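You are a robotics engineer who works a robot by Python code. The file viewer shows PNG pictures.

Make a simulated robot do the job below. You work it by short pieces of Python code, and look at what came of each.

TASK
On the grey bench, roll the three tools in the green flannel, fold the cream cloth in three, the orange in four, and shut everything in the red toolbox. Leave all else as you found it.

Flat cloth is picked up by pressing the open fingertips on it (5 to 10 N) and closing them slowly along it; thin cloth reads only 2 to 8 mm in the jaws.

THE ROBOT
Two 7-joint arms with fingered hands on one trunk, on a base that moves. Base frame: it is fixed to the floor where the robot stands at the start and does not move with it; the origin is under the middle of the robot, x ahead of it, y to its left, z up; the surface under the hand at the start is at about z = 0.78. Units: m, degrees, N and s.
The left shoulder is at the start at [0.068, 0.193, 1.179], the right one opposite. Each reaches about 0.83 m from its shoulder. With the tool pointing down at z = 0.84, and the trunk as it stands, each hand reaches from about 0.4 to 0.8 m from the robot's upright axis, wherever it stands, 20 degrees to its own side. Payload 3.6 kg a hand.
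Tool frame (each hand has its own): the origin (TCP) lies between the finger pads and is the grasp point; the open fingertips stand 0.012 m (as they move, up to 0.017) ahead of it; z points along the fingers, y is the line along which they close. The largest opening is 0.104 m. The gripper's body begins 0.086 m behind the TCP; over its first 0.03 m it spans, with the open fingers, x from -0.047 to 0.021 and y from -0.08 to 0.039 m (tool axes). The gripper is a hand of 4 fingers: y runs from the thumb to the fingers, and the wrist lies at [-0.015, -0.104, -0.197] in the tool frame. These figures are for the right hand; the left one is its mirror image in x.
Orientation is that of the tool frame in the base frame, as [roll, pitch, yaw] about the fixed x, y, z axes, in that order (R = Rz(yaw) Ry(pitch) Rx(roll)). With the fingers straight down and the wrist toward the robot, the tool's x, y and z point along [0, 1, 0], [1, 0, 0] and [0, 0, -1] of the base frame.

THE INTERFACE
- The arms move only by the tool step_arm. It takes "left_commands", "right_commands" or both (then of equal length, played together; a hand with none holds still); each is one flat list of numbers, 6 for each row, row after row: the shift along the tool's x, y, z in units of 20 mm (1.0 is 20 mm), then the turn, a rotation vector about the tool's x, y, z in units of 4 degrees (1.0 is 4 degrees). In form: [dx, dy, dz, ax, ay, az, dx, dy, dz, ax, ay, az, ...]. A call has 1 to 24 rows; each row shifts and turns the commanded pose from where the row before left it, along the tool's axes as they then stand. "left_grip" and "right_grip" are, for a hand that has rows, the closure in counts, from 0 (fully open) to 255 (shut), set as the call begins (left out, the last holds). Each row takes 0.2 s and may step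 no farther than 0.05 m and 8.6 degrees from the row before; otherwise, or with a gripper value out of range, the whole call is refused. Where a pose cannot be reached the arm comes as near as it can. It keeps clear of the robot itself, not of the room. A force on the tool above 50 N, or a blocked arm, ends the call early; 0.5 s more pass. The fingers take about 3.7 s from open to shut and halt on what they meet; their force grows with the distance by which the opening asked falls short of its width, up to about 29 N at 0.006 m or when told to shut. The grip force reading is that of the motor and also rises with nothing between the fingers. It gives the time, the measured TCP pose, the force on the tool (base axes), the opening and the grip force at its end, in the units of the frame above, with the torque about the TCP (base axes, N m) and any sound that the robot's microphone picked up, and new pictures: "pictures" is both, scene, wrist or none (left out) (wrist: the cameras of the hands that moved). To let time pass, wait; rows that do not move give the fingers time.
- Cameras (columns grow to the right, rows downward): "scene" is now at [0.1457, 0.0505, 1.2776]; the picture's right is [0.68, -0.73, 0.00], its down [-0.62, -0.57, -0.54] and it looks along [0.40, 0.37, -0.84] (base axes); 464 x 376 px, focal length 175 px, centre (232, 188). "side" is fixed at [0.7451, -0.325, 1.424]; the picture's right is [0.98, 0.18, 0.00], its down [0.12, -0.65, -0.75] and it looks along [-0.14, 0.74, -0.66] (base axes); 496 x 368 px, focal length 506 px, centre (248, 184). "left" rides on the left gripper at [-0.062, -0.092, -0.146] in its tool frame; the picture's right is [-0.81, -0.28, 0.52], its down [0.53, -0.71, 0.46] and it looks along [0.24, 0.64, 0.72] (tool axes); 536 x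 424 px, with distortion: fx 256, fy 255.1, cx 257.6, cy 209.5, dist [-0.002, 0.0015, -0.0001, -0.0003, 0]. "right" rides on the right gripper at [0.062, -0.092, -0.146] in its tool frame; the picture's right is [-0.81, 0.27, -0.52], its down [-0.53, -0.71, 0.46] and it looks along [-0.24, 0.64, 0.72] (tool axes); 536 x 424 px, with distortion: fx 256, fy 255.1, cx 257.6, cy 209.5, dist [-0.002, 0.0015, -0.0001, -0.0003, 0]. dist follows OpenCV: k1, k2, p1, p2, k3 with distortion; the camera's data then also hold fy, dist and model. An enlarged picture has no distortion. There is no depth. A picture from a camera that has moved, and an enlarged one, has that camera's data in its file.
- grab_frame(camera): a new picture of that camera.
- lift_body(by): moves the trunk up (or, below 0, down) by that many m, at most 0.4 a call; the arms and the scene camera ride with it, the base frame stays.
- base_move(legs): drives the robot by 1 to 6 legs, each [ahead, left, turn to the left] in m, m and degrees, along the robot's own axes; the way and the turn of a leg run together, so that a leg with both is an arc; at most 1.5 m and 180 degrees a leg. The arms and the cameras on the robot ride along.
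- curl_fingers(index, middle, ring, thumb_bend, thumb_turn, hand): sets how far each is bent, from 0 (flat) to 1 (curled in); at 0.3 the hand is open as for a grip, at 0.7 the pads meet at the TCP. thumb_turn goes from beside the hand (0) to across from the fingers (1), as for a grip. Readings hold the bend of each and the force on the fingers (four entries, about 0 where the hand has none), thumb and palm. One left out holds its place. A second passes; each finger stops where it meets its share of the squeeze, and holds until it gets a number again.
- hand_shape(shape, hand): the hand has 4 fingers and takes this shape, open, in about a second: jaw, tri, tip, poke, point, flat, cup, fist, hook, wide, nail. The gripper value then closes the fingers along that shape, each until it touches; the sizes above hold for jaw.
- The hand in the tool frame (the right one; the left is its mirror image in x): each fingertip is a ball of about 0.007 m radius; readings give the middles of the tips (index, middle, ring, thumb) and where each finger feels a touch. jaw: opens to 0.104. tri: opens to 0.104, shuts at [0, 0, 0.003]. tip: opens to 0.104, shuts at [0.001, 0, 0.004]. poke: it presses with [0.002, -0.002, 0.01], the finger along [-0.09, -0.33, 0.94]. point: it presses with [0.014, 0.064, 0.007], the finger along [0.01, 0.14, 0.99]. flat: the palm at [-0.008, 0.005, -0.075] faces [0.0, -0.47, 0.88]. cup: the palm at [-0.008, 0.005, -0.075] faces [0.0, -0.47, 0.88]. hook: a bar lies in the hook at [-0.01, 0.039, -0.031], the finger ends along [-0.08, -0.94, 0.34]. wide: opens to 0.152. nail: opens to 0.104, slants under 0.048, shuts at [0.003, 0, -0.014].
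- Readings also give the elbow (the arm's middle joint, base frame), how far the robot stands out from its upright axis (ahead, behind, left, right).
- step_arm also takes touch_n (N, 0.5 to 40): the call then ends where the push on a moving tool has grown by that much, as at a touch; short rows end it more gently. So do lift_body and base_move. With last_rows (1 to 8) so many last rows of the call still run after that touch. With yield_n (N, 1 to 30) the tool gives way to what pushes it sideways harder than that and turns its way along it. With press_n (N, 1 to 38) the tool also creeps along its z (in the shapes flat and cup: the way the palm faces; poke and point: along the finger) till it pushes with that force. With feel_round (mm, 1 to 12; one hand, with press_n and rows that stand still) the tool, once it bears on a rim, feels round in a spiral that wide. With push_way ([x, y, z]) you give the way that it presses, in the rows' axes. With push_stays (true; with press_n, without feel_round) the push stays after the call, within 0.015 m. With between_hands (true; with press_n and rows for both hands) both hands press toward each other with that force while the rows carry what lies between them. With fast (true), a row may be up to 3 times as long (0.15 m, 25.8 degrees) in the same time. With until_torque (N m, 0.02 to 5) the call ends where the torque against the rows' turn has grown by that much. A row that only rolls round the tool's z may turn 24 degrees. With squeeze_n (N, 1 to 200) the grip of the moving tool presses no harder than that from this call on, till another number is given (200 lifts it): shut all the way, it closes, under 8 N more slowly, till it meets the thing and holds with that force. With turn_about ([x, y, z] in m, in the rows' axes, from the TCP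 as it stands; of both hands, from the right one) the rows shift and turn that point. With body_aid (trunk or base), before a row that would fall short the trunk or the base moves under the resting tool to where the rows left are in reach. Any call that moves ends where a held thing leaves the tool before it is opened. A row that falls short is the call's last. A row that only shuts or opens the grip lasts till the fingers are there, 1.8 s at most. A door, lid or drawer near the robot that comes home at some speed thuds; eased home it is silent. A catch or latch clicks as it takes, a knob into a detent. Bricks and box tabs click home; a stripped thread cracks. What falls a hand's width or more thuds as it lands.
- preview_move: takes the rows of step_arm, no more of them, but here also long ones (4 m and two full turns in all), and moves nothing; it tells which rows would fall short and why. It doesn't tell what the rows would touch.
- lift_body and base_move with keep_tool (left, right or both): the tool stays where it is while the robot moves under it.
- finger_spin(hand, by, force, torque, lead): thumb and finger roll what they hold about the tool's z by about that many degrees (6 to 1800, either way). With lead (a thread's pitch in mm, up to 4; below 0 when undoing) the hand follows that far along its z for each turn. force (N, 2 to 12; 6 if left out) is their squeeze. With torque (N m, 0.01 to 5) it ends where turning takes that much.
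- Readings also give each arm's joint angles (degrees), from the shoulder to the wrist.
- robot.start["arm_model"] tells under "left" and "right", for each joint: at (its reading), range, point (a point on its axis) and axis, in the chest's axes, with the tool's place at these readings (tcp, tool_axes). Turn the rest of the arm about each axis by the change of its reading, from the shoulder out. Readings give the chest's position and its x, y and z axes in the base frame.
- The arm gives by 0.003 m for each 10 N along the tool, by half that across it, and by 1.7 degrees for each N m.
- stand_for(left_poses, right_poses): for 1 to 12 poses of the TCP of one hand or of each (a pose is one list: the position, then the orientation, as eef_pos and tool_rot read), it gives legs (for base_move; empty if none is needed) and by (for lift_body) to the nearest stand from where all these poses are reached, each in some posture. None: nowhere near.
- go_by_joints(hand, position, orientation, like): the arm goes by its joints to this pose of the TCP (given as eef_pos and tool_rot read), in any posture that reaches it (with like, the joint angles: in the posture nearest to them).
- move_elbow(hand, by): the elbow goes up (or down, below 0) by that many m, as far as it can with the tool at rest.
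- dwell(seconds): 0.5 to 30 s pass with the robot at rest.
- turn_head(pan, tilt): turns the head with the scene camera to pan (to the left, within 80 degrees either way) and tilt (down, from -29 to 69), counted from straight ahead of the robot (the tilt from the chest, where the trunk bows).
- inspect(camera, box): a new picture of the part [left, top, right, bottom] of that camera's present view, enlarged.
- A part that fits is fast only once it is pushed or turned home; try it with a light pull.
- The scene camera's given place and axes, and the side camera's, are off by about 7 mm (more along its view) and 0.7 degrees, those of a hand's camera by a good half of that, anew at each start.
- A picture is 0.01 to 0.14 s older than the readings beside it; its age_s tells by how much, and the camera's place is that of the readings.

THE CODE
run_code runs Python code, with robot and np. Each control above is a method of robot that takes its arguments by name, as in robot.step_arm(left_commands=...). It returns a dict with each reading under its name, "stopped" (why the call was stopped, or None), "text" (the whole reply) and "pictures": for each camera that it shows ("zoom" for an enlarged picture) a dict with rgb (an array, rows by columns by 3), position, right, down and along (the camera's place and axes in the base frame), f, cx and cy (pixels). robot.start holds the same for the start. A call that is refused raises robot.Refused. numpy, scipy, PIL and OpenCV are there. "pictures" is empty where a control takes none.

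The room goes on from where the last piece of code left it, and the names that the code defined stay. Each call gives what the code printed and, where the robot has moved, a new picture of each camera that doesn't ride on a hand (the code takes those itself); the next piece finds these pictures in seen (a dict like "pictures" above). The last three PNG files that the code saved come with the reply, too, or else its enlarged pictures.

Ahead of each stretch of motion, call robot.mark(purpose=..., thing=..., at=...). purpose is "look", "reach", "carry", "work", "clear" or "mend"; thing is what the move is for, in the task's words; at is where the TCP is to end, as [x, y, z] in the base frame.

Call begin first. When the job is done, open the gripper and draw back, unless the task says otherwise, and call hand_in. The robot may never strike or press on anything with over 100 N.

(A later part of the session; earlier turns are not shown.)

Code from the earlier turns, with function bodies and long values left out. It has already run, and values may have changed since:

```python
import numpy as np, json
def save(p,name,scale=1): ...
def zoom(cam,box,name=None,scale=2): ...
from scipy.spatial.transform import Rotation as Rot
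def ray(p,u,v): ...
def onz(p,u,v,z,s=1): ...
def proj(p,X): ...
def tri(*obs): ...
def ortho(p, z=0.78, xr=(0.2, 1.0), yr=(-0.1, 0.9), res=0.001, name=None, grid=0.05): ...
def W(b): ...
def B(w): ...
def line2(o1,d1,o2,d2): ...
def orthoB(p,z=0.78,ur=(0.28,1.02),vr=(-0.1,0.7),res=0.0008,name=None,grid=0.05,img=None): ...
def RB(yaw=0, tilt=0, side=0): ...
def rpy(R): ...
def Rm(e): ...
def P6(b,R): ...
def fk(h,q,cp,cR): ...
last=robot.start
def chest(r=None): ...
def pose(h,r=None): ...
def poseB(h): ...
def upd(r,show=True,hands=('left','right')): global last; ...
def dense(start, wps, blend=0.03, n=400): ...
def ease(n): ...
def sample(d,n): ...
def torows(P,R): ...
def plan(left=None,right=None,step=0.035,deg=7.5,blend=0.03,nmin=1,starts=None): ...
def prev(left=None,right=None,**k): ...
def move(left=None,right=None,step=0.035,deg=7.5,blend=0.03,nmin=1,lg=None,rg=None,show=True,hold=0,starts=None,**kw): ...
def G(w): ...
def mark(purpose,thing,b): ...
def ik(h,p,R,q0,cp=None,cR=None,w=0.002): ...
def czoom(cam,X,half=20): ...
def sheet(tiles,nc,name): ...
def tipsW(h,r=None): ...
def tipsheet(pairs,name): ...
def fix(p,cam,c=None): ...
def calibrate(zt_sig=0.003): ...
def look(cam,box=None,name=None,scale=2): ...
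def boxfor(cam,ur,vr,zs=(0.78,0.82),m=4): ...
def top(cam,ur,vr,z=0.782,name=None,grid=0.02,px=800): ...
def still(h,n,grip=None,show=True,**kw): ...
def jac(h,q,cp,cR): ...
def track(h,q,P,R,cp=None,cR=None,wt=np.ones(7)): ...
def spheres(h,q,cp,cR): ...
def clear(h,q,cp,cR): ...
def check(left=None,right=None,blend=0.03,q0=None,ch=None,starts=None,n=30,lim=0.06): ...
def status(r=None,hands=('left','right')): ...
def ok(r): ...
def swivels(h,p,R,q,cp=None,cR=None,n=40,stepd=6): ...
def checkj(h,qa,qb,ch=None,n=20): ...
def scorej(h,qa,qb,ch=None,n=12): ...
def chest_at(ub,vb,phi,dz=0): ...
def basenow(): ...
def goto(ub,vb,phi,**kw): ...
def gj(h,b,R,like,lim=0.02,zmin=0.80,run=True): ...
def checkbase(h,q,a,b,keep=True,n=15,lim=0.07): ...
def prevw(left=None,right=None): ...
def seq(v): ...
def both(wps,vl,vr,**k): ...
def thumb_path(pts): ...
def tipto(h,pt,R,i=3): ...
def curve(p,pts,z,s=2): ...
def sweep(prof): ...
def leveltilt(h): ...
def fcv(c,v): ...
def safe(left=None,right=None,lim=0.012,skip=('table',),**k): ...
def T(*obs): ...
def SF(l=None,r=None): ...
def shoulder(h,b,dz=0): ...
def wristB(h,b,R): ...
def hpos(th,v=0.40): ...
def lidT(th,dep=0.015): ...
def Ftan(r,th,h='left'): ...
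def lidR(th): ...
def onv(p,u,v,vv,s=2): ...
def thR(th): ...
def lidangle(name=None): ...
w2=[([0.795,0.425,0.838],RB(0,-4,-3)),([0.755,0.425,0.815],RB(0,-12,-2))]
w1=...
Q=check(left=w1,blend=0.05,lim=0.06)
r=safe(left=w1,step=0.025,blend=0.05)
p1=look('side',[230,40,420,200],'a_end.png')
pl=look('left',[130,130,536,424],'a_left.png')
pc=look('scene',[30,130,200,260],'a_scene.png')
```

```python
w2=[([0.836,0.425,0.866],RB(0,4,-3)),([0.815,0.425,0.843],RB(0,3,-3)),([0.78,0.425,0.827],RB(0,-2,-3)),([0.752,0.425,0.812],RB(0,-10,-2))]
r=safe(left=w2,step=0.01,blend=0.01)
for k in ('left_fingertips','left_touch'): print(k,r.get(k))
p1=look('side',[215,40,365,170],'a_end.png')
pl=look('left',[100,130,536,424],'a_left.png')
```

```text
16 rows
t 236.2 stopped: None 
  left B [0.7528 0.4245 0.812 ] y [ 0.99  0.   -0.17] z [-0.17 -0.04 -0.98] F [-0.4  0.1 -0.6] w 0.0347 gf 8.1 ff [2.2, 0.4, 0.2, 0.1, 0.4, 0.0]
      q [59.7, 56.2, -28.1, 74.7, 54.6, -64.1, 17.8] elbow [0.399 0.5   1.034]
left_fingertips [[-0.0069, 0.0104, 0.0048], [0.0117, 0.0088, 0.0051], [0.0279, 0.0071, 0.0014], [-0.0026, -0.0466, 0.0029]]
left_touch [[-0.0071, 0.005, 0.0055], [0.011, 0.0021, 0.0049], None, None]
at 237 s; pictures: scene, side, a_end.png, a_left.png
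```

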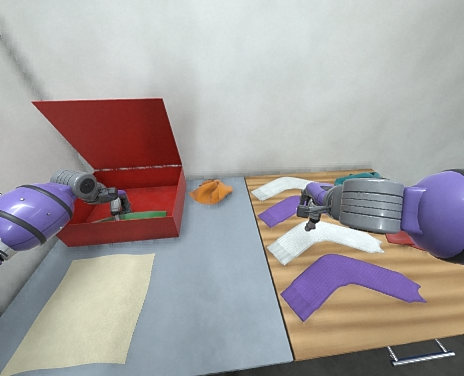

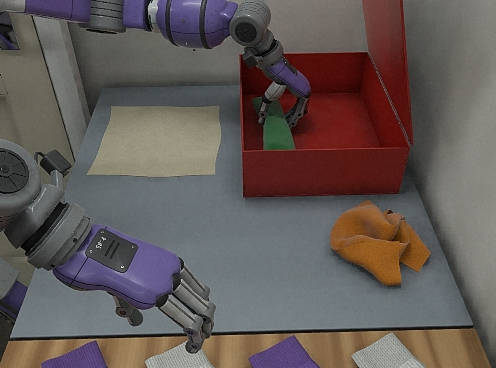

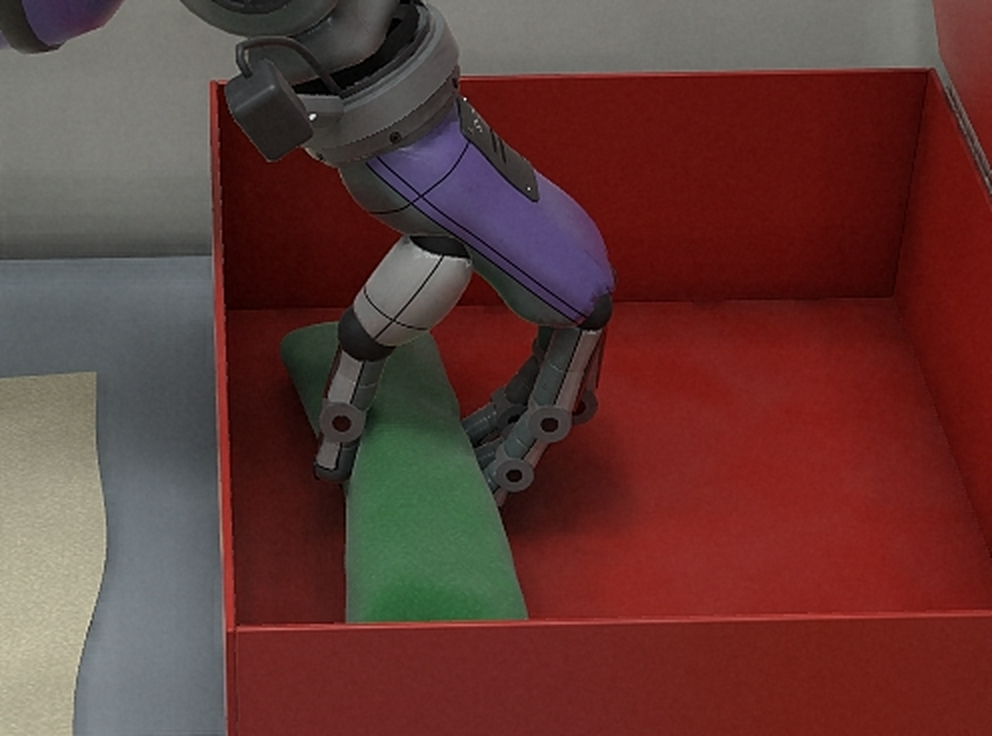

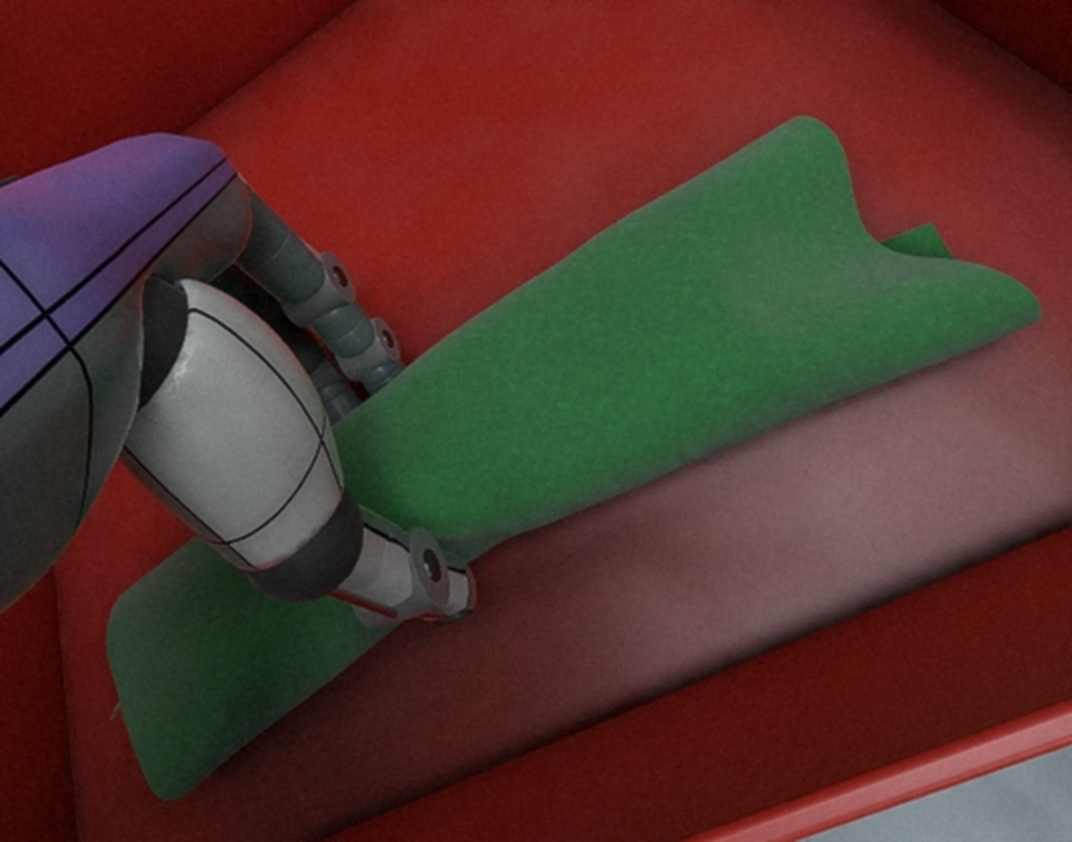

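```python
r=move(left=[([0.742,0.425,0.803],RB(0,-10,-1)),([0.74,0.425,0.795],RB(0,-10,-1))],step=0.004,blend=0.003,touch_n=2)
print(np.round([B(t) for t in tipsW('left')],4))
p1=look('side',[215,40,365,170],'a_end.png')
```

```text
8 rows
t 242.2 stopped: stopped in row 7 (left hand): the force on the tool changed by as much as was asked; the commanded pose now lies on the row's line, as far along as the tool got 
  left B [0.7413 0.4251 0.8012] y [ 0.99 -0.   -0.17] z [-0.17 -0.02 -0.98] F [-0.5 -0.2  0.7] w 0.0347 gf 7.9 ff [3.3, 0.5, 0.3, 0.0, 0.4, 0.0]
      q [57.5, 58.0, -30.0, 77.2, 54.5, -62.0, 20.0] elbow [0.391 0.507 1.037]
[[0.7508 0.4181 0.7948]
 [0.7491 0.4367 0.7945]
 [0.7481 0.453  0.7981]
 [0.6949 0.4226 0.8064]]
at 242 s; pictures: scene, side, a_end.png
```

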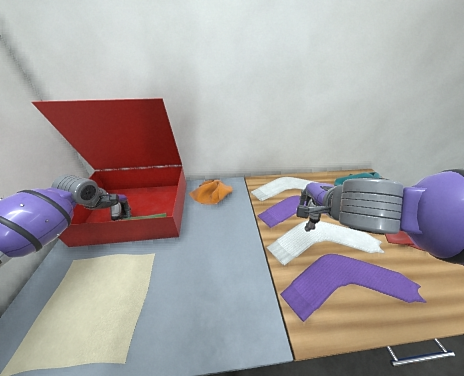

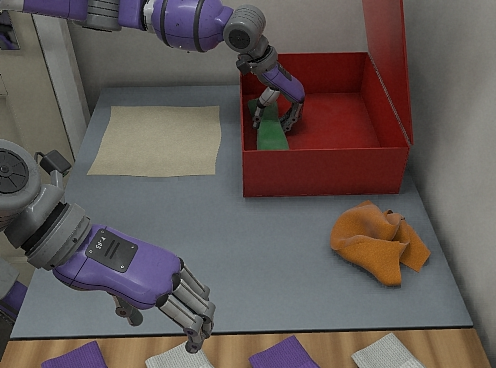

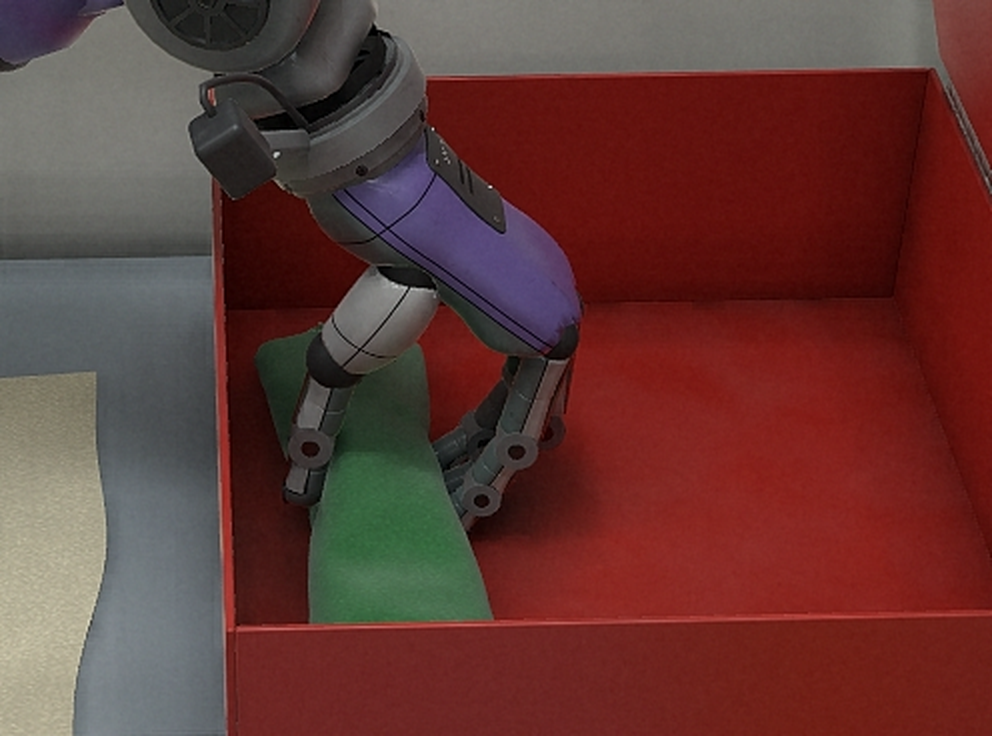

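```python
mark('clear','green flannel roll',[0.77,0.42,0.93])
r=still('left',4,grip=G(0.085))
r=safe(left=[([0.742,0.425,0.835],RB(0,-10)),([0.775,0.42,0.915],RB(0,-2))],step=0.02,blend=0.02,lim=0.008)
p1=look('side',[225,60,345,160],'a_end.png')
pl=look('left',[100,130,536,424],'a_left.png')
print(lidangle())
wl=[([0.775,0.39,0.95],RB(0,0)),([0.74,0.21,0.96],RB(-12,0))]
Q=check(left=wl,lim=0.1)
SD=(0.0,-0.02,1)
q={h:checkbase(h,Q.get(h,last[h+'_joint angles']),basenow(),SD,keep=False,lim=0.1) for h in('left','right')}
Q=check(left=[([0.485,0.335,0.83],RB(0,0)),([0.485,0.335,0.795],RB(0,0)),([0.47,0.035,0.795],RB(0,0)),([0.44,0.215,0.83],RB(0,0)),([0.43,0.215,0.795],RB(0,0)),([0.6,0.215,0.81],RB(0,-10))],q0=q,ch=chest_at(*SD),lim=0.1,n=60)
```

```text
t 244.3 stopped: None 
  left B [0.7426 0.4249 0.8069] y [ 0.99 -0.   -0.16] z [-0.16 -0.01 -0.99] F [-1.4 -0.1  9.4] w 0.087 gf 0.0 ff [0.1, 9.1, 0.0, 0.0, 0.0, 0.0]
      q [57.5, 58.4, -29.8, 78.0, 54.1, -62.0, 20.6] elbow [0.39  0.508 1.038]
8 rows
t 246.3 stopped: None 
  left B [0.7751 0.4205 0.9087] y [ 1.   -0.   -0.06] z [-0.06 -0.01 -1.  ] F [-0.4  0.1  0.3] w 0.087 gf 0.1 ff [0.0, 0.0, 0.0, 0.1, 0.0, 0.0]
      q [66.4, 60.3, -27.0, 82.8, 53.5, -69.9, 21.1] elbow [0.406 0.511 1.065]
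75.185
left end q [ 77.  45. -36. 103.  42. -86.  36.] elbow [0.458 0.44  1.043] margins [ 93.  68. 111.  41. 110.  29. 136.] {'door': (0.094, 'upper', 0), 'frame': (0.037, 'upper', 0), 'wallL': (0.085, 'upper', 0), 'bF': (0.098, 'thumbbase', 0), 'lid1': (0.098, 'knuck', 0), 'lid2': (0.084, 'knuck', 6), 'lid3': (0.094, 'hand', 8)}
left after base: q [ 77.  45. -36. 103.  42. -86.  36.] tcp [0.586 0.234 0.963] elbow [0.255 0.385 1.046] {'door': (0.099, 'upper', 12), 'frame': (0.072, 'upper', 8), 'lever': (0.058, 'upper', 14)}
right after base: q [ 120.   53. -104.  127. -144.   72.  -92.] tcp [ 0.522 -0.154  0.953] elbow [ 0.288 -0.439  1.184] {}
left end q [ 70.  34. -40.  81.  37. -75.  26.] elbow [0.263 0.335 0.996] margins [ 93.  48.  97.  16. 119.  27. 119.] {'door': (0.029, 'upper', 13), 'frame': (0.046, 'fore', 13), 'lever': (-0.025, 'upper', 15), 'table': (0.067, 'knuck', 17), 'bF': (0.013, 'knuck', 60), 'bR': (0.015, 'knuck', 60)}
at 246 s; pictures: scene, side, a_end.png, a_left.png
```

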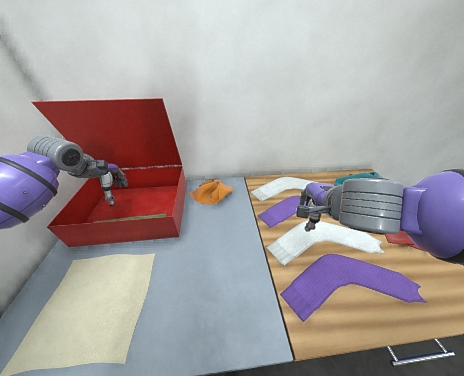

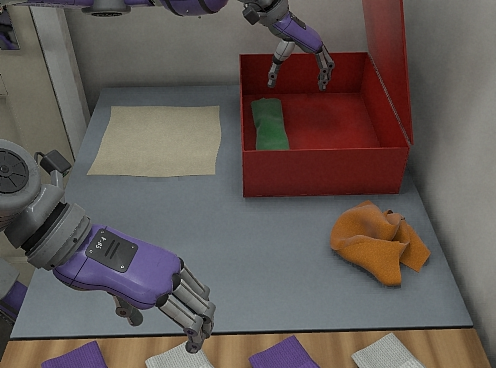

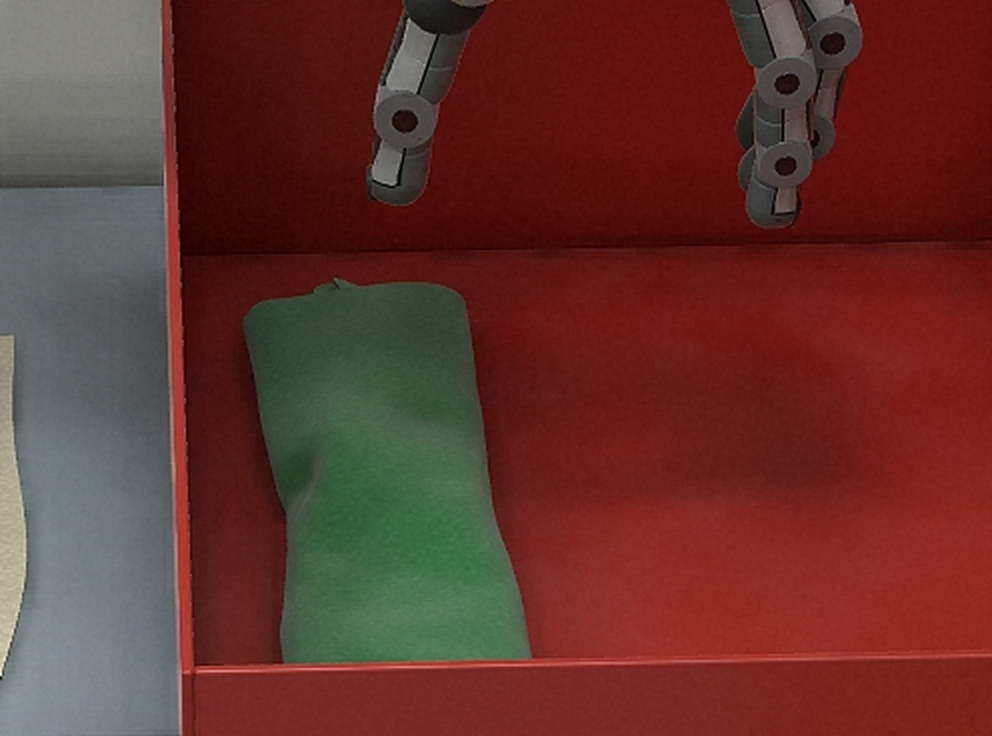

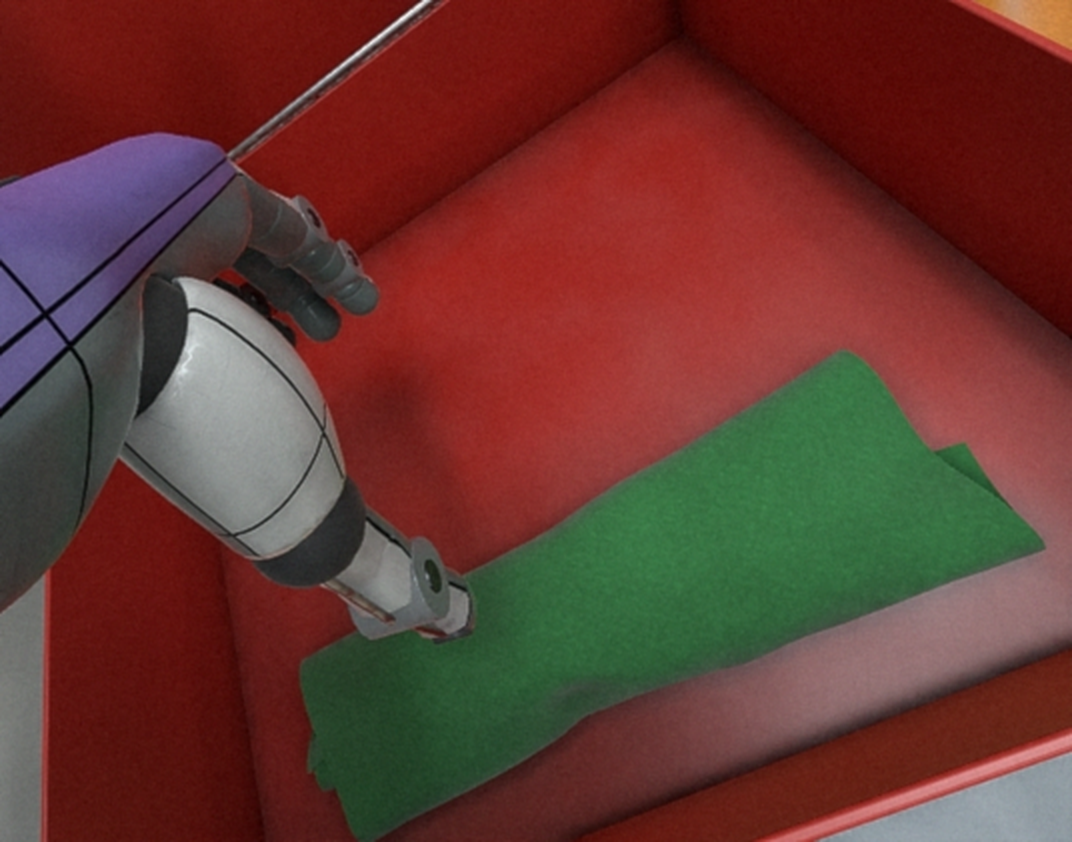

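```python
top('left',(0.65,0.96),(0.22,0.60),0.795,'a_top.png')
top('side',(0.32,0.66),(0.26,0.60),0.782,'a_top2.png')
for SD in [(0.0,-0.02,1),(-0.03,-0.05,3)]:
  ch=chest_at(*SD)
  for b in ([0.485,0.335,0.795],[0.43,0.215,0.795]):
    S=swivels('left',W(b),RB(0,0),q['left'],*ch,n=12,stepd=8)
    print(SD,b)
    for qq in S[::2]:
        c=clear('left',qq,*ch); print('   ',qq.round(0),B(fk('left',qq,*ch)[2][3]).round(3),{k:c[k][0] for k in('lever','frame','door')})
```

```text
(0.0, -0.02, 1) [0.485, 0.335, 0.795]
    [ 103.   75. -109.  107.   37.  -34.   62.] [0.164 0.469 1.143] {'lever': 0.026, 'frame': 0.03, 'door': 0.019}
    [ 93.  75. -97. 107.  39. -36.  59.] [0.157 0.47  1.132] {'lever': 0.017, 'frame': 0.032, 'door': 0.018}
    [ 83.  75. -85. 107.  40. -38.  55.] [0.15  0.47  1.121] {'lever': 0.01, 'frame': 0.033, 'door': 0.018}
    [ 73.  75. -73. 107.  40. -40.  52.] [0.144 0.469 1.109] {'lever': 0.003, 'frame': 0.034, 'door': 0.019}
    [ 63.  74. -61. 107.  41. -42.  48.] [0.137 0.467 1.096] {'lever': -0.005, 'frame': 0.036, 'door': 0.021}
    [ 53.  72. -50. 107.  41. -44.  44.] [0.13  0.464 1.081] {'lever': -0.013, 'frame': 0.039, 'door': 0.024}
    [ 45.  69. -38. 107.  42. -47.  39.] [0.122 0.459 1.062] {'lever': -0.021, 'frame': 0.045, 'door': 0.029}
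    [ 37.  64. -27. 107.  42. -51.  33.] [0.113 0.45  1.038] {'lever': -0.022, 'frame': 0.053, 'door': 0.038}
    [ 32.  58. -16. 107.  41. -56.  26.] [0.104 0.433 1.008] {'lever': -0.005, 'frame': 0.067, 'door': 0.055}
    [ 29.  50.  -7. 107.  39. -62.  18.] [0.098 0.409 0.975] {'lever': 0.019, 'frame': 0.085, 'door': 0.079}
    [ 28.  41.   1. 107.  36. -68.  10.] [0.097 0.378 0.943] {'lever': 0.054, 'frame': 0.107, 'door': 0.11}
    [ 29.  31.   8. 107.  32. -73.   1.] [0.101 0.341 0.916] {'lever': 0.087, 'frame': 0.128, 'door': 0.139}
    [ 31.  22.  14. 107.  28. -78.  -8.] [0.112 0.3   0.896] {'lever': 0.114, 'frame': 0.14, 'door': 0.161}
(0.0, -0.02, 1) [0.43, 0.215, 0.795]
    [  97.   67. -108.  126.   19.  -56.   86.] [0.195 0.454 1.122] {'lever': 0.034, 'frame': 0.035, 'door': 0.034}
    [ 88.  68. -97. 126.  20. -58.  81.] [0.183 0.455 1.106] {'lever': 0.019, 'frame': 0.04, 'door': 0.033}
    [ 77.  68. -85. 126.  21. -59.  77.] [0.172 0.455 1.09 ] {'lever': 0.004, 'frame': 0.048, 'door': 0.033}
    [ 67.  68. -74. 126.  21. -61.  72.] [0.161 0.453 1.074] {'lever': -0.008, 'frame': 0.057, 'door': 0.035}
    [ 58.  66. -62. 126.  21. -62.  68.] [0.149 0.45  1.057] {'lever': -0.018, 'frame': 0.068, 'door': 0.038}
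    [ 48.  63. -51. 126.  22. -64.  62.] [0.136 0.444 1.037] {'lever': -0.016, 'frame': 0.082, 'door': 0.044}
    [ 40.  59. -40. 126.  22. -66.  56.] [0.121 0.434 1.014] {'lever': -0.006, 'frame': 0.098, 'door': 0.054}
    [ 32.  54. -30. 126.  21. -69.  49.] [0.105 0.417 0.986] {'lever': 0.011, 'frame': 0.117, 'door': 0.071}
    [ 27.  46. -21. 126.  20. -72.  40.] [0.089 0.393 0.956] {'lever': 0.036, 'frame': 0.142, 'door': 0.095}
    [ 23.  38. -13. 126.  19. -76.  30.] [0.075 0.359 0.927] {'lever': 0.077, 'frame': 0.169, 'door': 0.129}
    [ 22.  28.  -6. 126.  17. -79.  20.] [0.065 0.318 0.901] {'lever': 0.124, 'frame': 0.199, 'door': 0.17}
    [ 21.  18.  -0. 126.  14. -81.  10.] [0.061 0.271 0.882] {'lever': 0.175, 'frame': 0.229, 'door': 0.217}
    [ 21.   8.   6. 126.  11. -84.  -1.] [0.063 0.222 0.87 ] {'lever': 0.209, 'frame': 0.251, 'door': 0.264}
(-0.03, -0.05, 3) [0.485, 0.335, 0.795]
    [ 103.   69. -107.   95.   49.  -30.   50.] [0.145 0.434 1.138] {'lever': 0.031, 'frame': 0.056, 'door': 0.054}
    [ 94.  70. -95.  95.  50. -33.  45.] [0.137 0.435 1.124] {'lever': 0.023, 'frame': 0.057, 'door': 0.053}
    [ 85.  70. -83.  95.  50. -36.  41.] [0.13  0.434 1.11 ] {'lever': 0.016, 'frame': 0.058, 'door': 0.054}
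    [ 75.  69. -71.  95.  50. -39.  38.] [0.123 0.433 1.095] {'lever': 0.012, 'frame': 0.06, 'door': 0.055}
    [ 66.  68. -59.  95.  50. -42.  34.] [0.116 0.43  1.078] {'lever': 0.01, 'frame': 0.064, 'door': 0.058}
    [ 58.  65. -47.  95.  49. -45.  29.] [0.109 0.424 1.059] {'lever': 0.007, 'frame': 0.07, 'door': 0.064}
    [ 50.  61. -35.  95.  48. -49.  24.] [0.102 0.415 1.036] {'lever': 0.013, 'frame': 0.078, 'door': 0.073}
    [ 44.  56. -24.  95.  46. -54.  19.] [0.096 0.401 1.009] {'lever': 0.027, 'frame': 0.089, 'door': 0.087}
    [ 40.  49. -14.  95.  43. -60.  12.] [0.093 0.379 0.98 ] {'lever': 0.048, 'frame': 0.105, 'door': 0.108}
    [ 39.  41.  -5.  95.  39. -66.   4.] [0.094 0.351 0.952] {'lever': 0.071, 'frame': 0.121, 'door': 0.129}
    [ 38.  32.   4.  95.  34. -71.  -3.] [0.1   0.318 0.927] {'lever': 0.099, 'frame': 0.136, 'door': 0.151}
    [ 40.  24.  12.  95.  29. -76. -12.] [0.112 0.282 0.909] {'lever': 0.122, 'frame': 0.143, 'door': 0.167}
    [ 42.  15.  19.  95.  23. -80. -20.] [0.128 0.244 0.899] {'lever': 0.144, 'frame': 0.146, 'door': 0.18}
(-0.03, -0.05, 3) [0.43, 0.215, 0.795]
    [ 100.   66. -108.  118.   26.  -50.   79.] [0.16  0.426 1.126] {'lever': 0.05, 'frame': 0.078, 'door': 0.062}
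    [ 91.  66. -96. 118.  27. -51.  74.] [0.149 0.427 1.109] {'lever': 0.035, 'frame': 0.084, 'door': 0.061}
    [ 81.  67. -85. 118.  27. -53.  69.] [0.138 0.427 1.092] {'lever': 0.023, 'frame': 0.092, 'door': 0.061}
    [ 71.  66. -73. 118.  28. -55.  64.] [0.128 0.425 1.075] {'lever': 0.014, 'frame': 0.1, 'door': 0.063}
    [ 62.  64. -62. 118.  28. -58.  59.] [0.117 0.42  1.056] {'lever': 0.01, 'frame': 0.108, 'door': 0.068}
    [ 53.  61. -50. 118.  28. -60.  54.] [0.105 0.413 1.034] {'lever': 0.015, 'frame': 0.119, 'door': 0.075}
    [ 45.  57. -39. 118.  28. -63.  48.] [0.093 0.402 1.01 ] {'lever': 0.026, 'frame': 0.133, 'door': 0.086}
    [ 38.  51. -29. 118.  27. -66.  40.] [0.08  0.383 0.981] {'lever': 0.045, 'frame': 0.149, 'door': 0.105}
    [ 33.  44. -20. 118.  25. -70.  32.] [0.069 0.357 0.951] {'lever': 0.072, 'frame': 0.169, 'door': 0.131}
    [ 30.  35. -12. 118.  23. -74.  23.] [0.06  0.323 0.923] {'lever': 0.112, 'frame': 0.194, 'door': 0.165}
    [ 28.  26.  -4. 118.  20. -78.  13.] [0.057 0.282 0.898] {'lever': 0.159, 'frame': 0.223, 'door': 0.206}
    [ 28.  16.   2. 118.  16. -81.   3.] [0.058 0.237 0.881] {'lever': 0.2, 'frame': 0.246, 'door': 0.251}
    [ 29.   7.   9. 118.  12. -84.  -7.] [0.066 0.189 0.871] {'lever': 0.22, 'frame': 0.252, 'door': 0.271}
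at 246 s; pictures: a_top.png, a_top2.png
```

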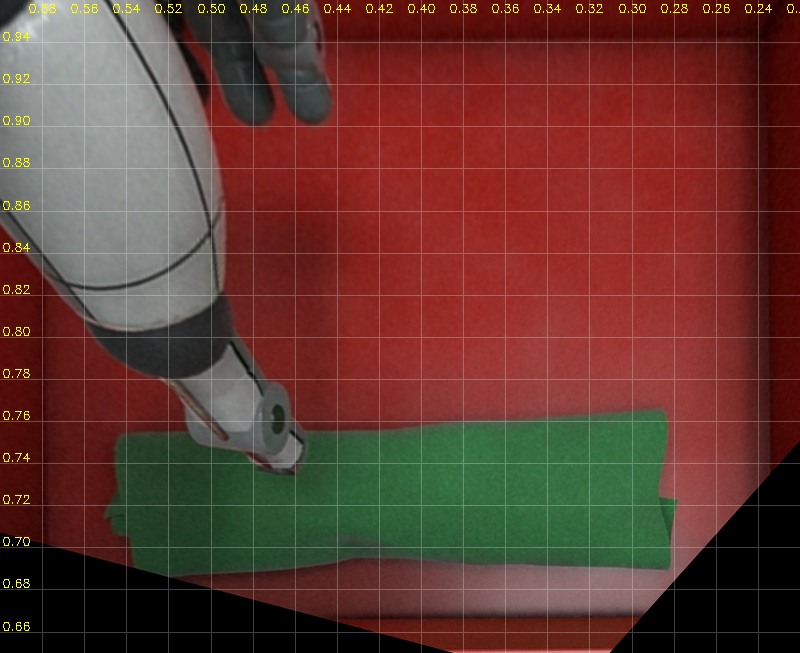

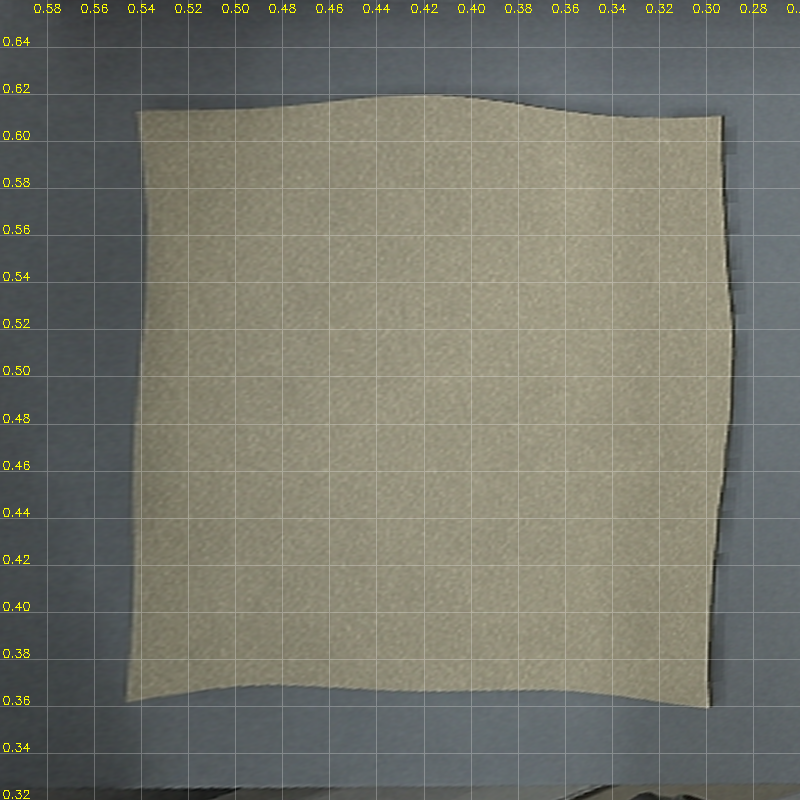

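```python
SD=(-0.025,-0.05,3)
wl=[([0.775,0.39,0.95],RB(0,0)),([0.74,0.24,0.95],RB(-14,0))]
Q=check(left=wl,lim=0.1)
q={h:checkbase(h,Q.get(h,last[h+'_joint angles']),basenow(),SD,keep=False,lim=0.1) for h in('left','right')}
mark('reach','cream cloth',[0.487,0.325,0.795])
r=safe(left=wl,step=0.035,blend=0.03)
r=goto(*SD)
```

```text
left end q [ 73.  49. -34. 103.  46. -82.  31.] elbow [0.443 0.463 1.045] margins [ 97.  72. 113.  41. 111.  33. 141.] {'door': (0.094, 'upper', 0), 'frame': (0.037, 'upper', 0), 'wallL': (0.085, 'upper', 0), 'bF': (0.098, 'thumbbase', 0), 'lid1': (0.098, 'knuck', 0), 'lid2': (0.084, 'knuck', 6), 'lid3': (0.095, 'hand', 7)}
left after base: q [ 73.  49. -34. 103.  46. -82.  31.] tcp [0.543 0.253 0.953] elbow [0.194 0.381 1.047] {'door': (0.081, 'upper', 9), 'frame': (0.051, 'upper', 6), 'lever': (0.039, 'upper', 12)}
right after base: q [ 120.   53. -104.  127. -144.   72.  -92.] tcp [ 0.502 -0.166  0.953] elbow [ 0.278 -0.458  1.184] {}
8 rows
t 248.2 stopped: None 
  left B [0.7406 0.2393 0.9495] y [ 0.97 -0.24  0.01] z [ 0.01  0.01 -1.  ] F [-0.5  0.   0.5] w 0.087 gf 0.1 ff [0.1, 0.1, 0.1, 0.0, 0.1, 0.1]
      q [73.5, 49.3, -34.5, 102.9, 45.1, -81.7, 31.9] elbow [0.443 0.462 1.045]
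t 250.6 stopped: None 
  left B [0.5337 0.2524 0.9492] y [1.   0.05 0.01] z [ 0.    0.01 -1.  ] F [-0.4  0.1  0.1] w 0.087 gf 0.1 ff [0.0, 0.0, 0.1, 0.1, 0.0, 0.1]
      q [73.4, 49.4, -34.4, 102.8, 45.2, -81.7, 31.9] elbow [0.184 0.379 1.045]
  right B [ 0.4931 -0.1667  0.9501] y [0.98 0.05 0.17] z [ 0.17  0.01 -0.99] F [-0.2  0.   0. ] w 0.0601 gf 0.1 ff [0.0, 0.0, 0.1, 0.0, 0.1, 0.1]
      q [120.4, 52.7, -104.1, 127.4, -143.7, 72.1, -92.2] elbow [ 0.271 -0.46   1.181]
base [-0.031 -0.053  3.4  ]
at 251 s; pictures: scene, side
```

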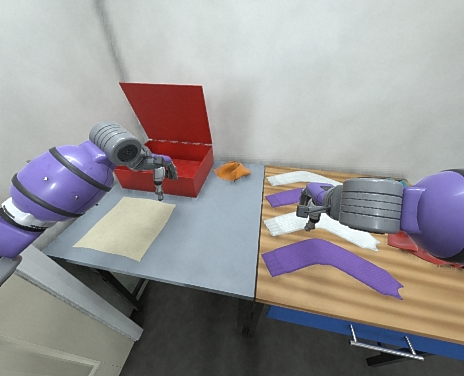

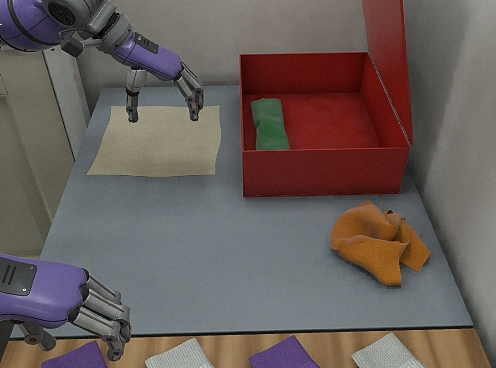

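```python
lt=leveltilt('left'); print(lt); RL=RB(0,lt)
wl=[([0.495,0.315,0.85],RL),([0.487,0.322,0.80],RL)]
Q=check(left=wl,lim=0.1)
Q2=check(left=[([0.487,0.322,0.794],RL),([0.47,-0.005,0.794],RL),([0.46,0.0,0.83],RL),([0.43,0.175,0.83],RL),([0.428,0.175,0.794],RL),([0.49,0.175,0.85],RL),([0.57,0.175,0.80],RL)],q0=Q,lim=0.1,n=60)
```

```text
0.3434312458326615
left end q [ 50.  58. -33.  96.  46. -53.  24.] elbow [0.102 0.406 1.023] margins [ 97.  72. 113.  41. 115.  33. 140.] {'door': (0.078, 'upper', 21), 'frame': (0.085, 'fore', 20), 'lever': (0.018, 'upper', 21), 'table': (0.072, 'knuck', 30)}
left end q [ 64.  32. -39.  87.  28. -66.  30.] elbow [0.199 0.304 0.972] margins [106.  42.  96.  21. 118.  24. 121.] {'door': (0.082, 'upper', 0), 'frame': (0.088, 'fore', 0), 'lever': (0.022, 'upper', 0), 'table': (0.066, 'knuck', 3), 'bF': (0.059, 'knuck', 60), 'bR': (0.059, 'knuck', 60)}
at 251 s; pictures: none, as the robot has not moved
```

```python
r=upd(robot.move_elbow(hand='left',by=-0.04),True,('left',))
check(left=wl,lim=0.1)
r=safe(left=wl,step=0.03,blend=0.02,lim=0.025)
r=move(left=[([0.487,0.322,0.791],RL)],step=0.004,touch_n=3)
r=still('left',3,press_n=5)
print(np.round([B(t) for t in tipsW('left')],4))
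p1=look('side',[75,90,245,200],'a_end.png')
```

```text
t 251.5 stopped: None 
  left B [0.5332 0.2514 0.9493] y [1.   0.05 0.01] z [ 0.    0.01 -1.  ] F [-0.5  0.   0.4] w 0.087 gf 0.1 ff [0.0, 0.0, 0.1, 0.0, 0.0, 0.1]
      q [67.1, 41.0, -21.6, 102.8, 38.5, -88.4, 24.3] elbow [0.189 0.349 1.008]
left end q [ 42.  48. -15.  96.  42. -61.  13.] elbow [0.095 0.373 0.976] margins [103.  64. 125.  41. 121.  27. 148.] {'lever': (0.05, 'upper', 20), 'table': (0.072, 'knuck', 30)}
8 rows
t 253.5 stopped: None 
  left B [0.4867 0.3222 0.7999] y [ 1.   -0.    0.01] z [ 0.01  0.   -1.  ] F [-0.7 -0.2  0.3] w 0.087 gf 0.0 ff [0.1, 0.0, 0.0, 0.0, 0.1, 0.1]
      q [42.3, 47.7, -15.0, 96.3, 41.6, -61.2, 13.2] elbow [0.094 0.373 0.976]
4 rows
t 255.3 stopped: stopped in row 4 (left hand): the force on the tool changed by as much as was asked; the commanded pose now lies on the row's line, as far along as the tool got 
  left B [0.487  0.3225 0.7933] y [ 1.   -0.    0.01] z [ 0.01  0.   -1.  ] F [-0.7 -0.1  2.3] w 0.0749 gf 7.7 ff [0.0, 0.0, 0.0, 0.0, 0.0, 0.0]
      q [42.2, 47.3, -15.3, 95.4, 41.3, -60.4, 12.8] elbow [0.095 0.372 0.974]
t 256.2 stopped: None 
  left B [0.4876 0.3226 0.7928] y [1.   0.   0.01] z [ 0.01 -0.   -1.  ] F [-0.4 -0.   4. ] w 0.0597 gf 0.9 ff [0.0, 0.1, 0.1, 0.0, 0.0, 0.0]
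      q [42.2, 47.2, -15.2, 95.0, 41.8, -60.1, 12.5] elbow [0.095 0.371 0.974]
[[0.5243 0.3169 0.789 ]
 [0.5262 0.3339 0.7894]
 [0.5194 0.3503 0.7925]
 [0.4501 0.3222 0.7889]]
at 256 s; pictures: scene, side, a_end.png
```

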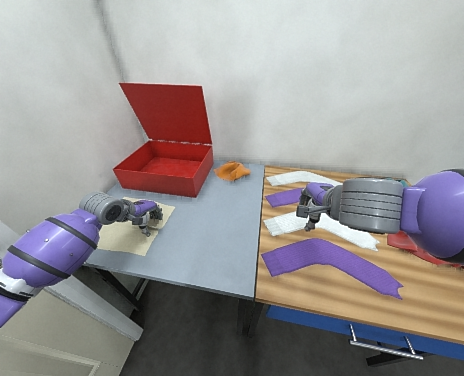

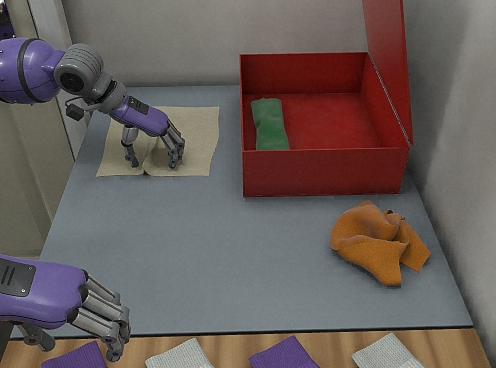

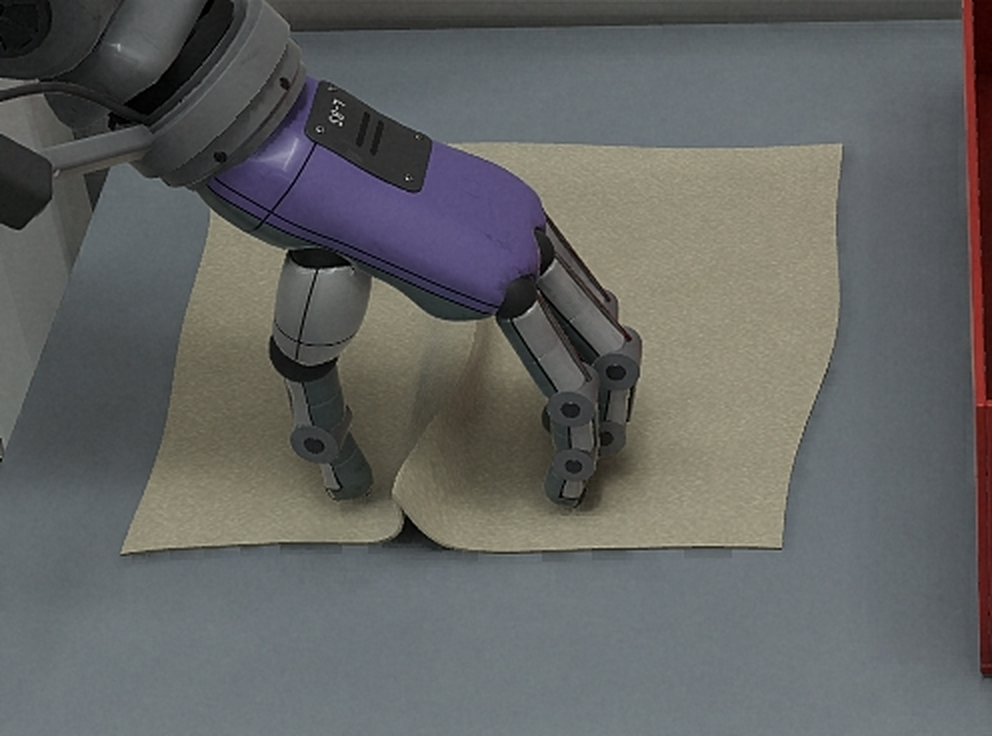

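```python
mark('work','cream cloth',[0.47,-0.005,0.793])
p_=poseB('left')[0]
r=move(left=[([0.483,0.24,p_[2]],RL)],step=0.015,lg=G(0.087),squeeze_n=200,press_n=4)
print(np.round([B(t) for t in tipsW('left')],4))
p1=look('side',[60,100,260,240],'a_end.png')
```

```text
8 rows
t 258.6 stopped: None 
  left B [0.483  0.2397 0.7924] y [ 1.   -0.    0.01] z [ 0.01  0.01 -1.  ] F [0.1 0.7 5. ] w 0.0534 gf 1.8 ff [0.0, 0.1, 0.1, 0.0, 0.1, 0.0]
      q [42.7, 40.1, -20.0, 104.2, 29.3, -67.8, 22.8] elbow [0.105 0.341 0.948]
[[0.5179 0.2337 0.7892]
 [0.5183 0.2504 0.7895]
 [0.5148 0.2674 0.7923]
 [0.4526 0.2412 0.7898]]
at 259 s; pictures: scene, side, a_end.png
```

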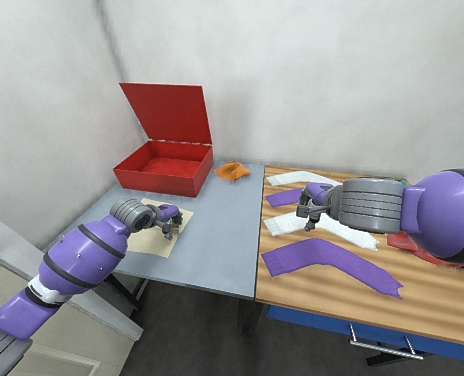

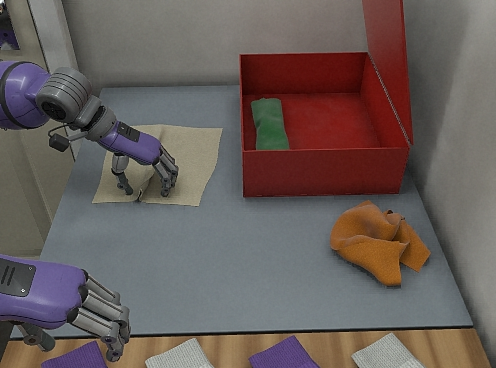

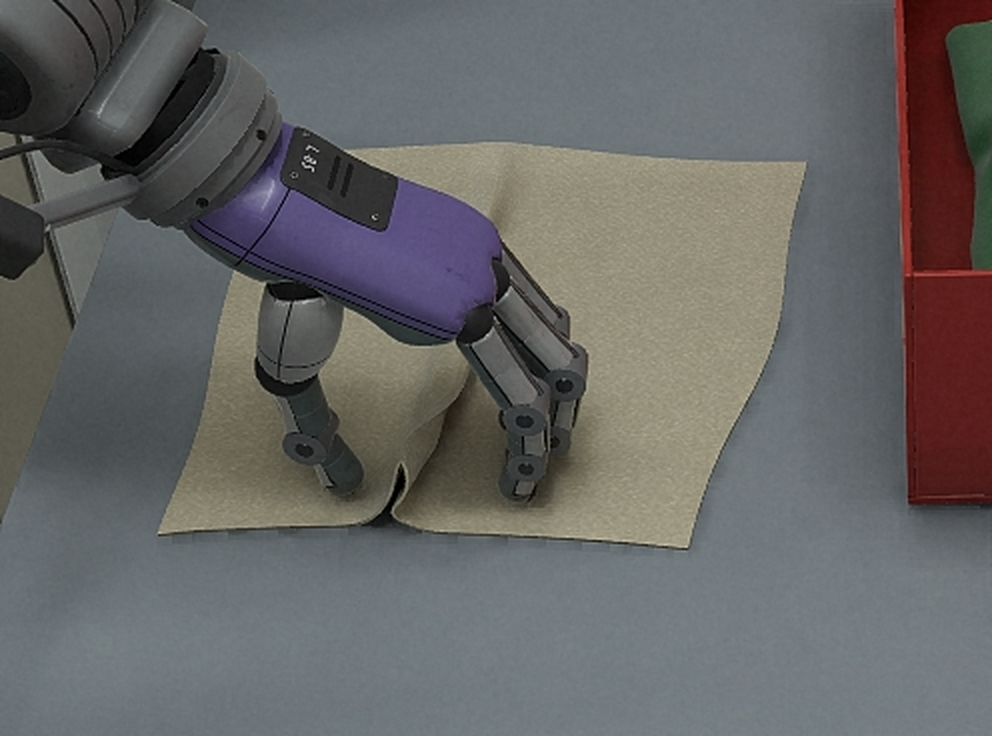

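```python
r=move(left=[([0.477,0.12,0.7925],RL)],step=0.018,lg=G(0.093),press_n=4)
print(np.round([B(t) for t in tipsW('left')],4))
p1=look('side',[40,120,250,290],'a_end.png')
```

```text
10 rows
t 261.2 stopped: None 
  left B [0.4765 0.1194 0.7924] y [ 1. -0.  0.] z [ 0. -0. -1.] F [-0.6 -0.3  1.2] w 0.0917 gf 0.1 ff [0.0, 0.0, 0.0, 0.0, 0.1, 0.1]
      q [45.5, 26.6, -29.5, 109.5, 14.0, -78.3, 32.1] elbow [0.13  0.276 0.914]
[[0.5289 0.1134 0.7887]
 [0.5295 0.1308 0.7884]
 [0.5296 0.1467 0.7924]
 [0.42   0.1198 0.7902]]
at 261 s; pictures: scene, side, a_end.png
```

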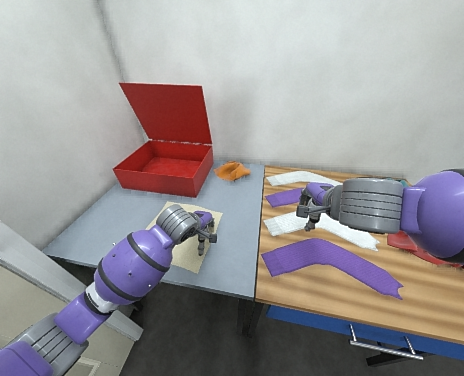

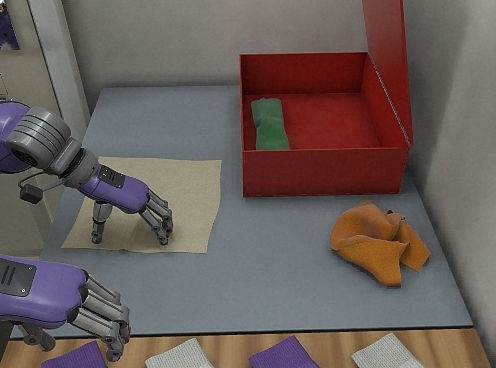

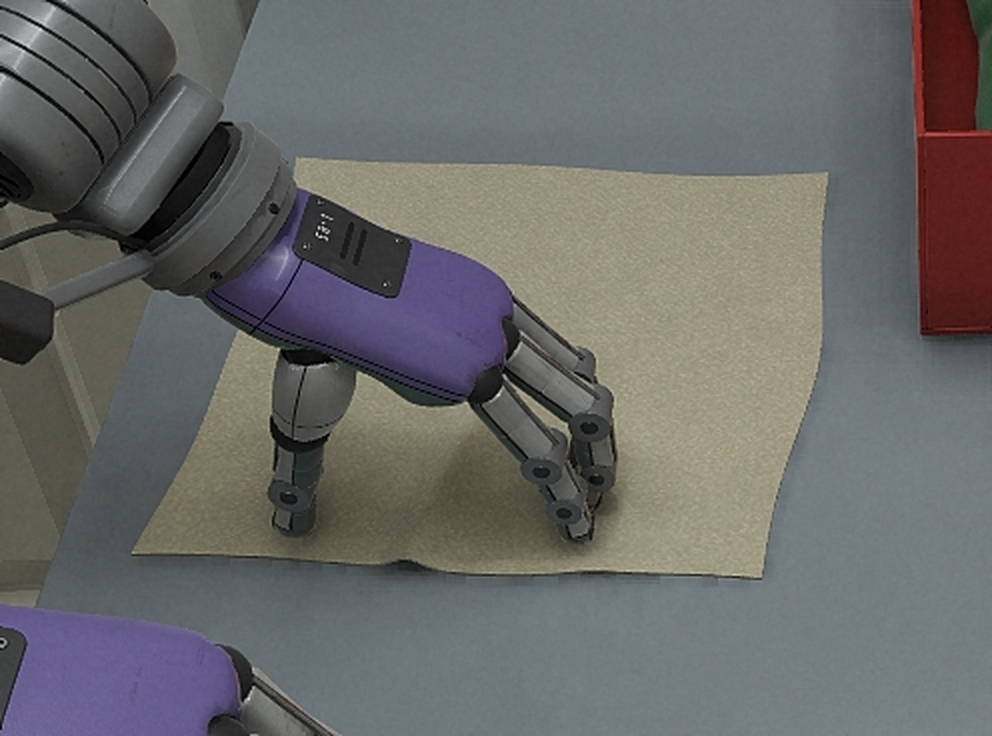

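```python
C=np.array([B(onz(p1,*px,0.782,2)) for px in [(132,554),(762,577),(828,172),(297,157)]]); print(C.round(4))
yaw=np.degrees(np.mean([np.arctan2(*(C[1]-C[0])[[1,0]]),np.arctan2(*(C[2]-C[3])[[1,0]]),np.arctan2(*(C[3]-C[0])[[1,0]])-np.pi/2,np.arctan2(*(C[2]-C[1])[[1,0]])-np.pi/2])); cen=C.mean(0); print(yaw,cen)
tgt=np.array([0.474,0.092,0]); pT=poseB('left')[0]; Rz=Rot.from_euler('z',-yaw,degrees=True).as_matrix()
new=tgt+Rz@((pT-cen)*[1,1,0]); new[2]=0.7925; print(new)
r=move(left=[(new,RB(-yaw,1.0))],step=0.018,press_n=4)
print(np.round([B(t) for t in tipsW('left')],4))
p1=look('side',[20,150,250,340],'a_end.png')
```

```text
[[0.3581 0.1091 0.782 ]
 [0.6022 0.0917 0.782 ]
 [0.6224 0.3395 0.782 ]
 [0.3715 0.3574 0.782 ]]
-3.9749505153822438 [0.4886 0.2244 0.782 ]
[ 0.4692 -0.0136  0.7925]
11 rows
t 264.0 stopped: None 
  left B [ 0.4692 -0.0134  0.7919] y [1.   0.07 0.01] z [ 0.01  0.   -1.  ] F [-0.3  0.8  4.8] w 0.094 gf 0.0 ff [0.1, 0.0, 0.0, 0.1, 0.0, 0.1]
      q [48.4, 8.0, -41.0, 104.4, -5.5, -86.8, 42.1] elbow [0.155 0.175 0.894]
[[ 0.5227 -0.0156  0.789 ]
 [ 0.523   0.0014  0.789 ]
 [ 0.5215  0.0172  0.793 ]
 [ 0.4144 -0.0154  0.7877]]
at 264 s; pictures: scene, side, a_end.png
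```

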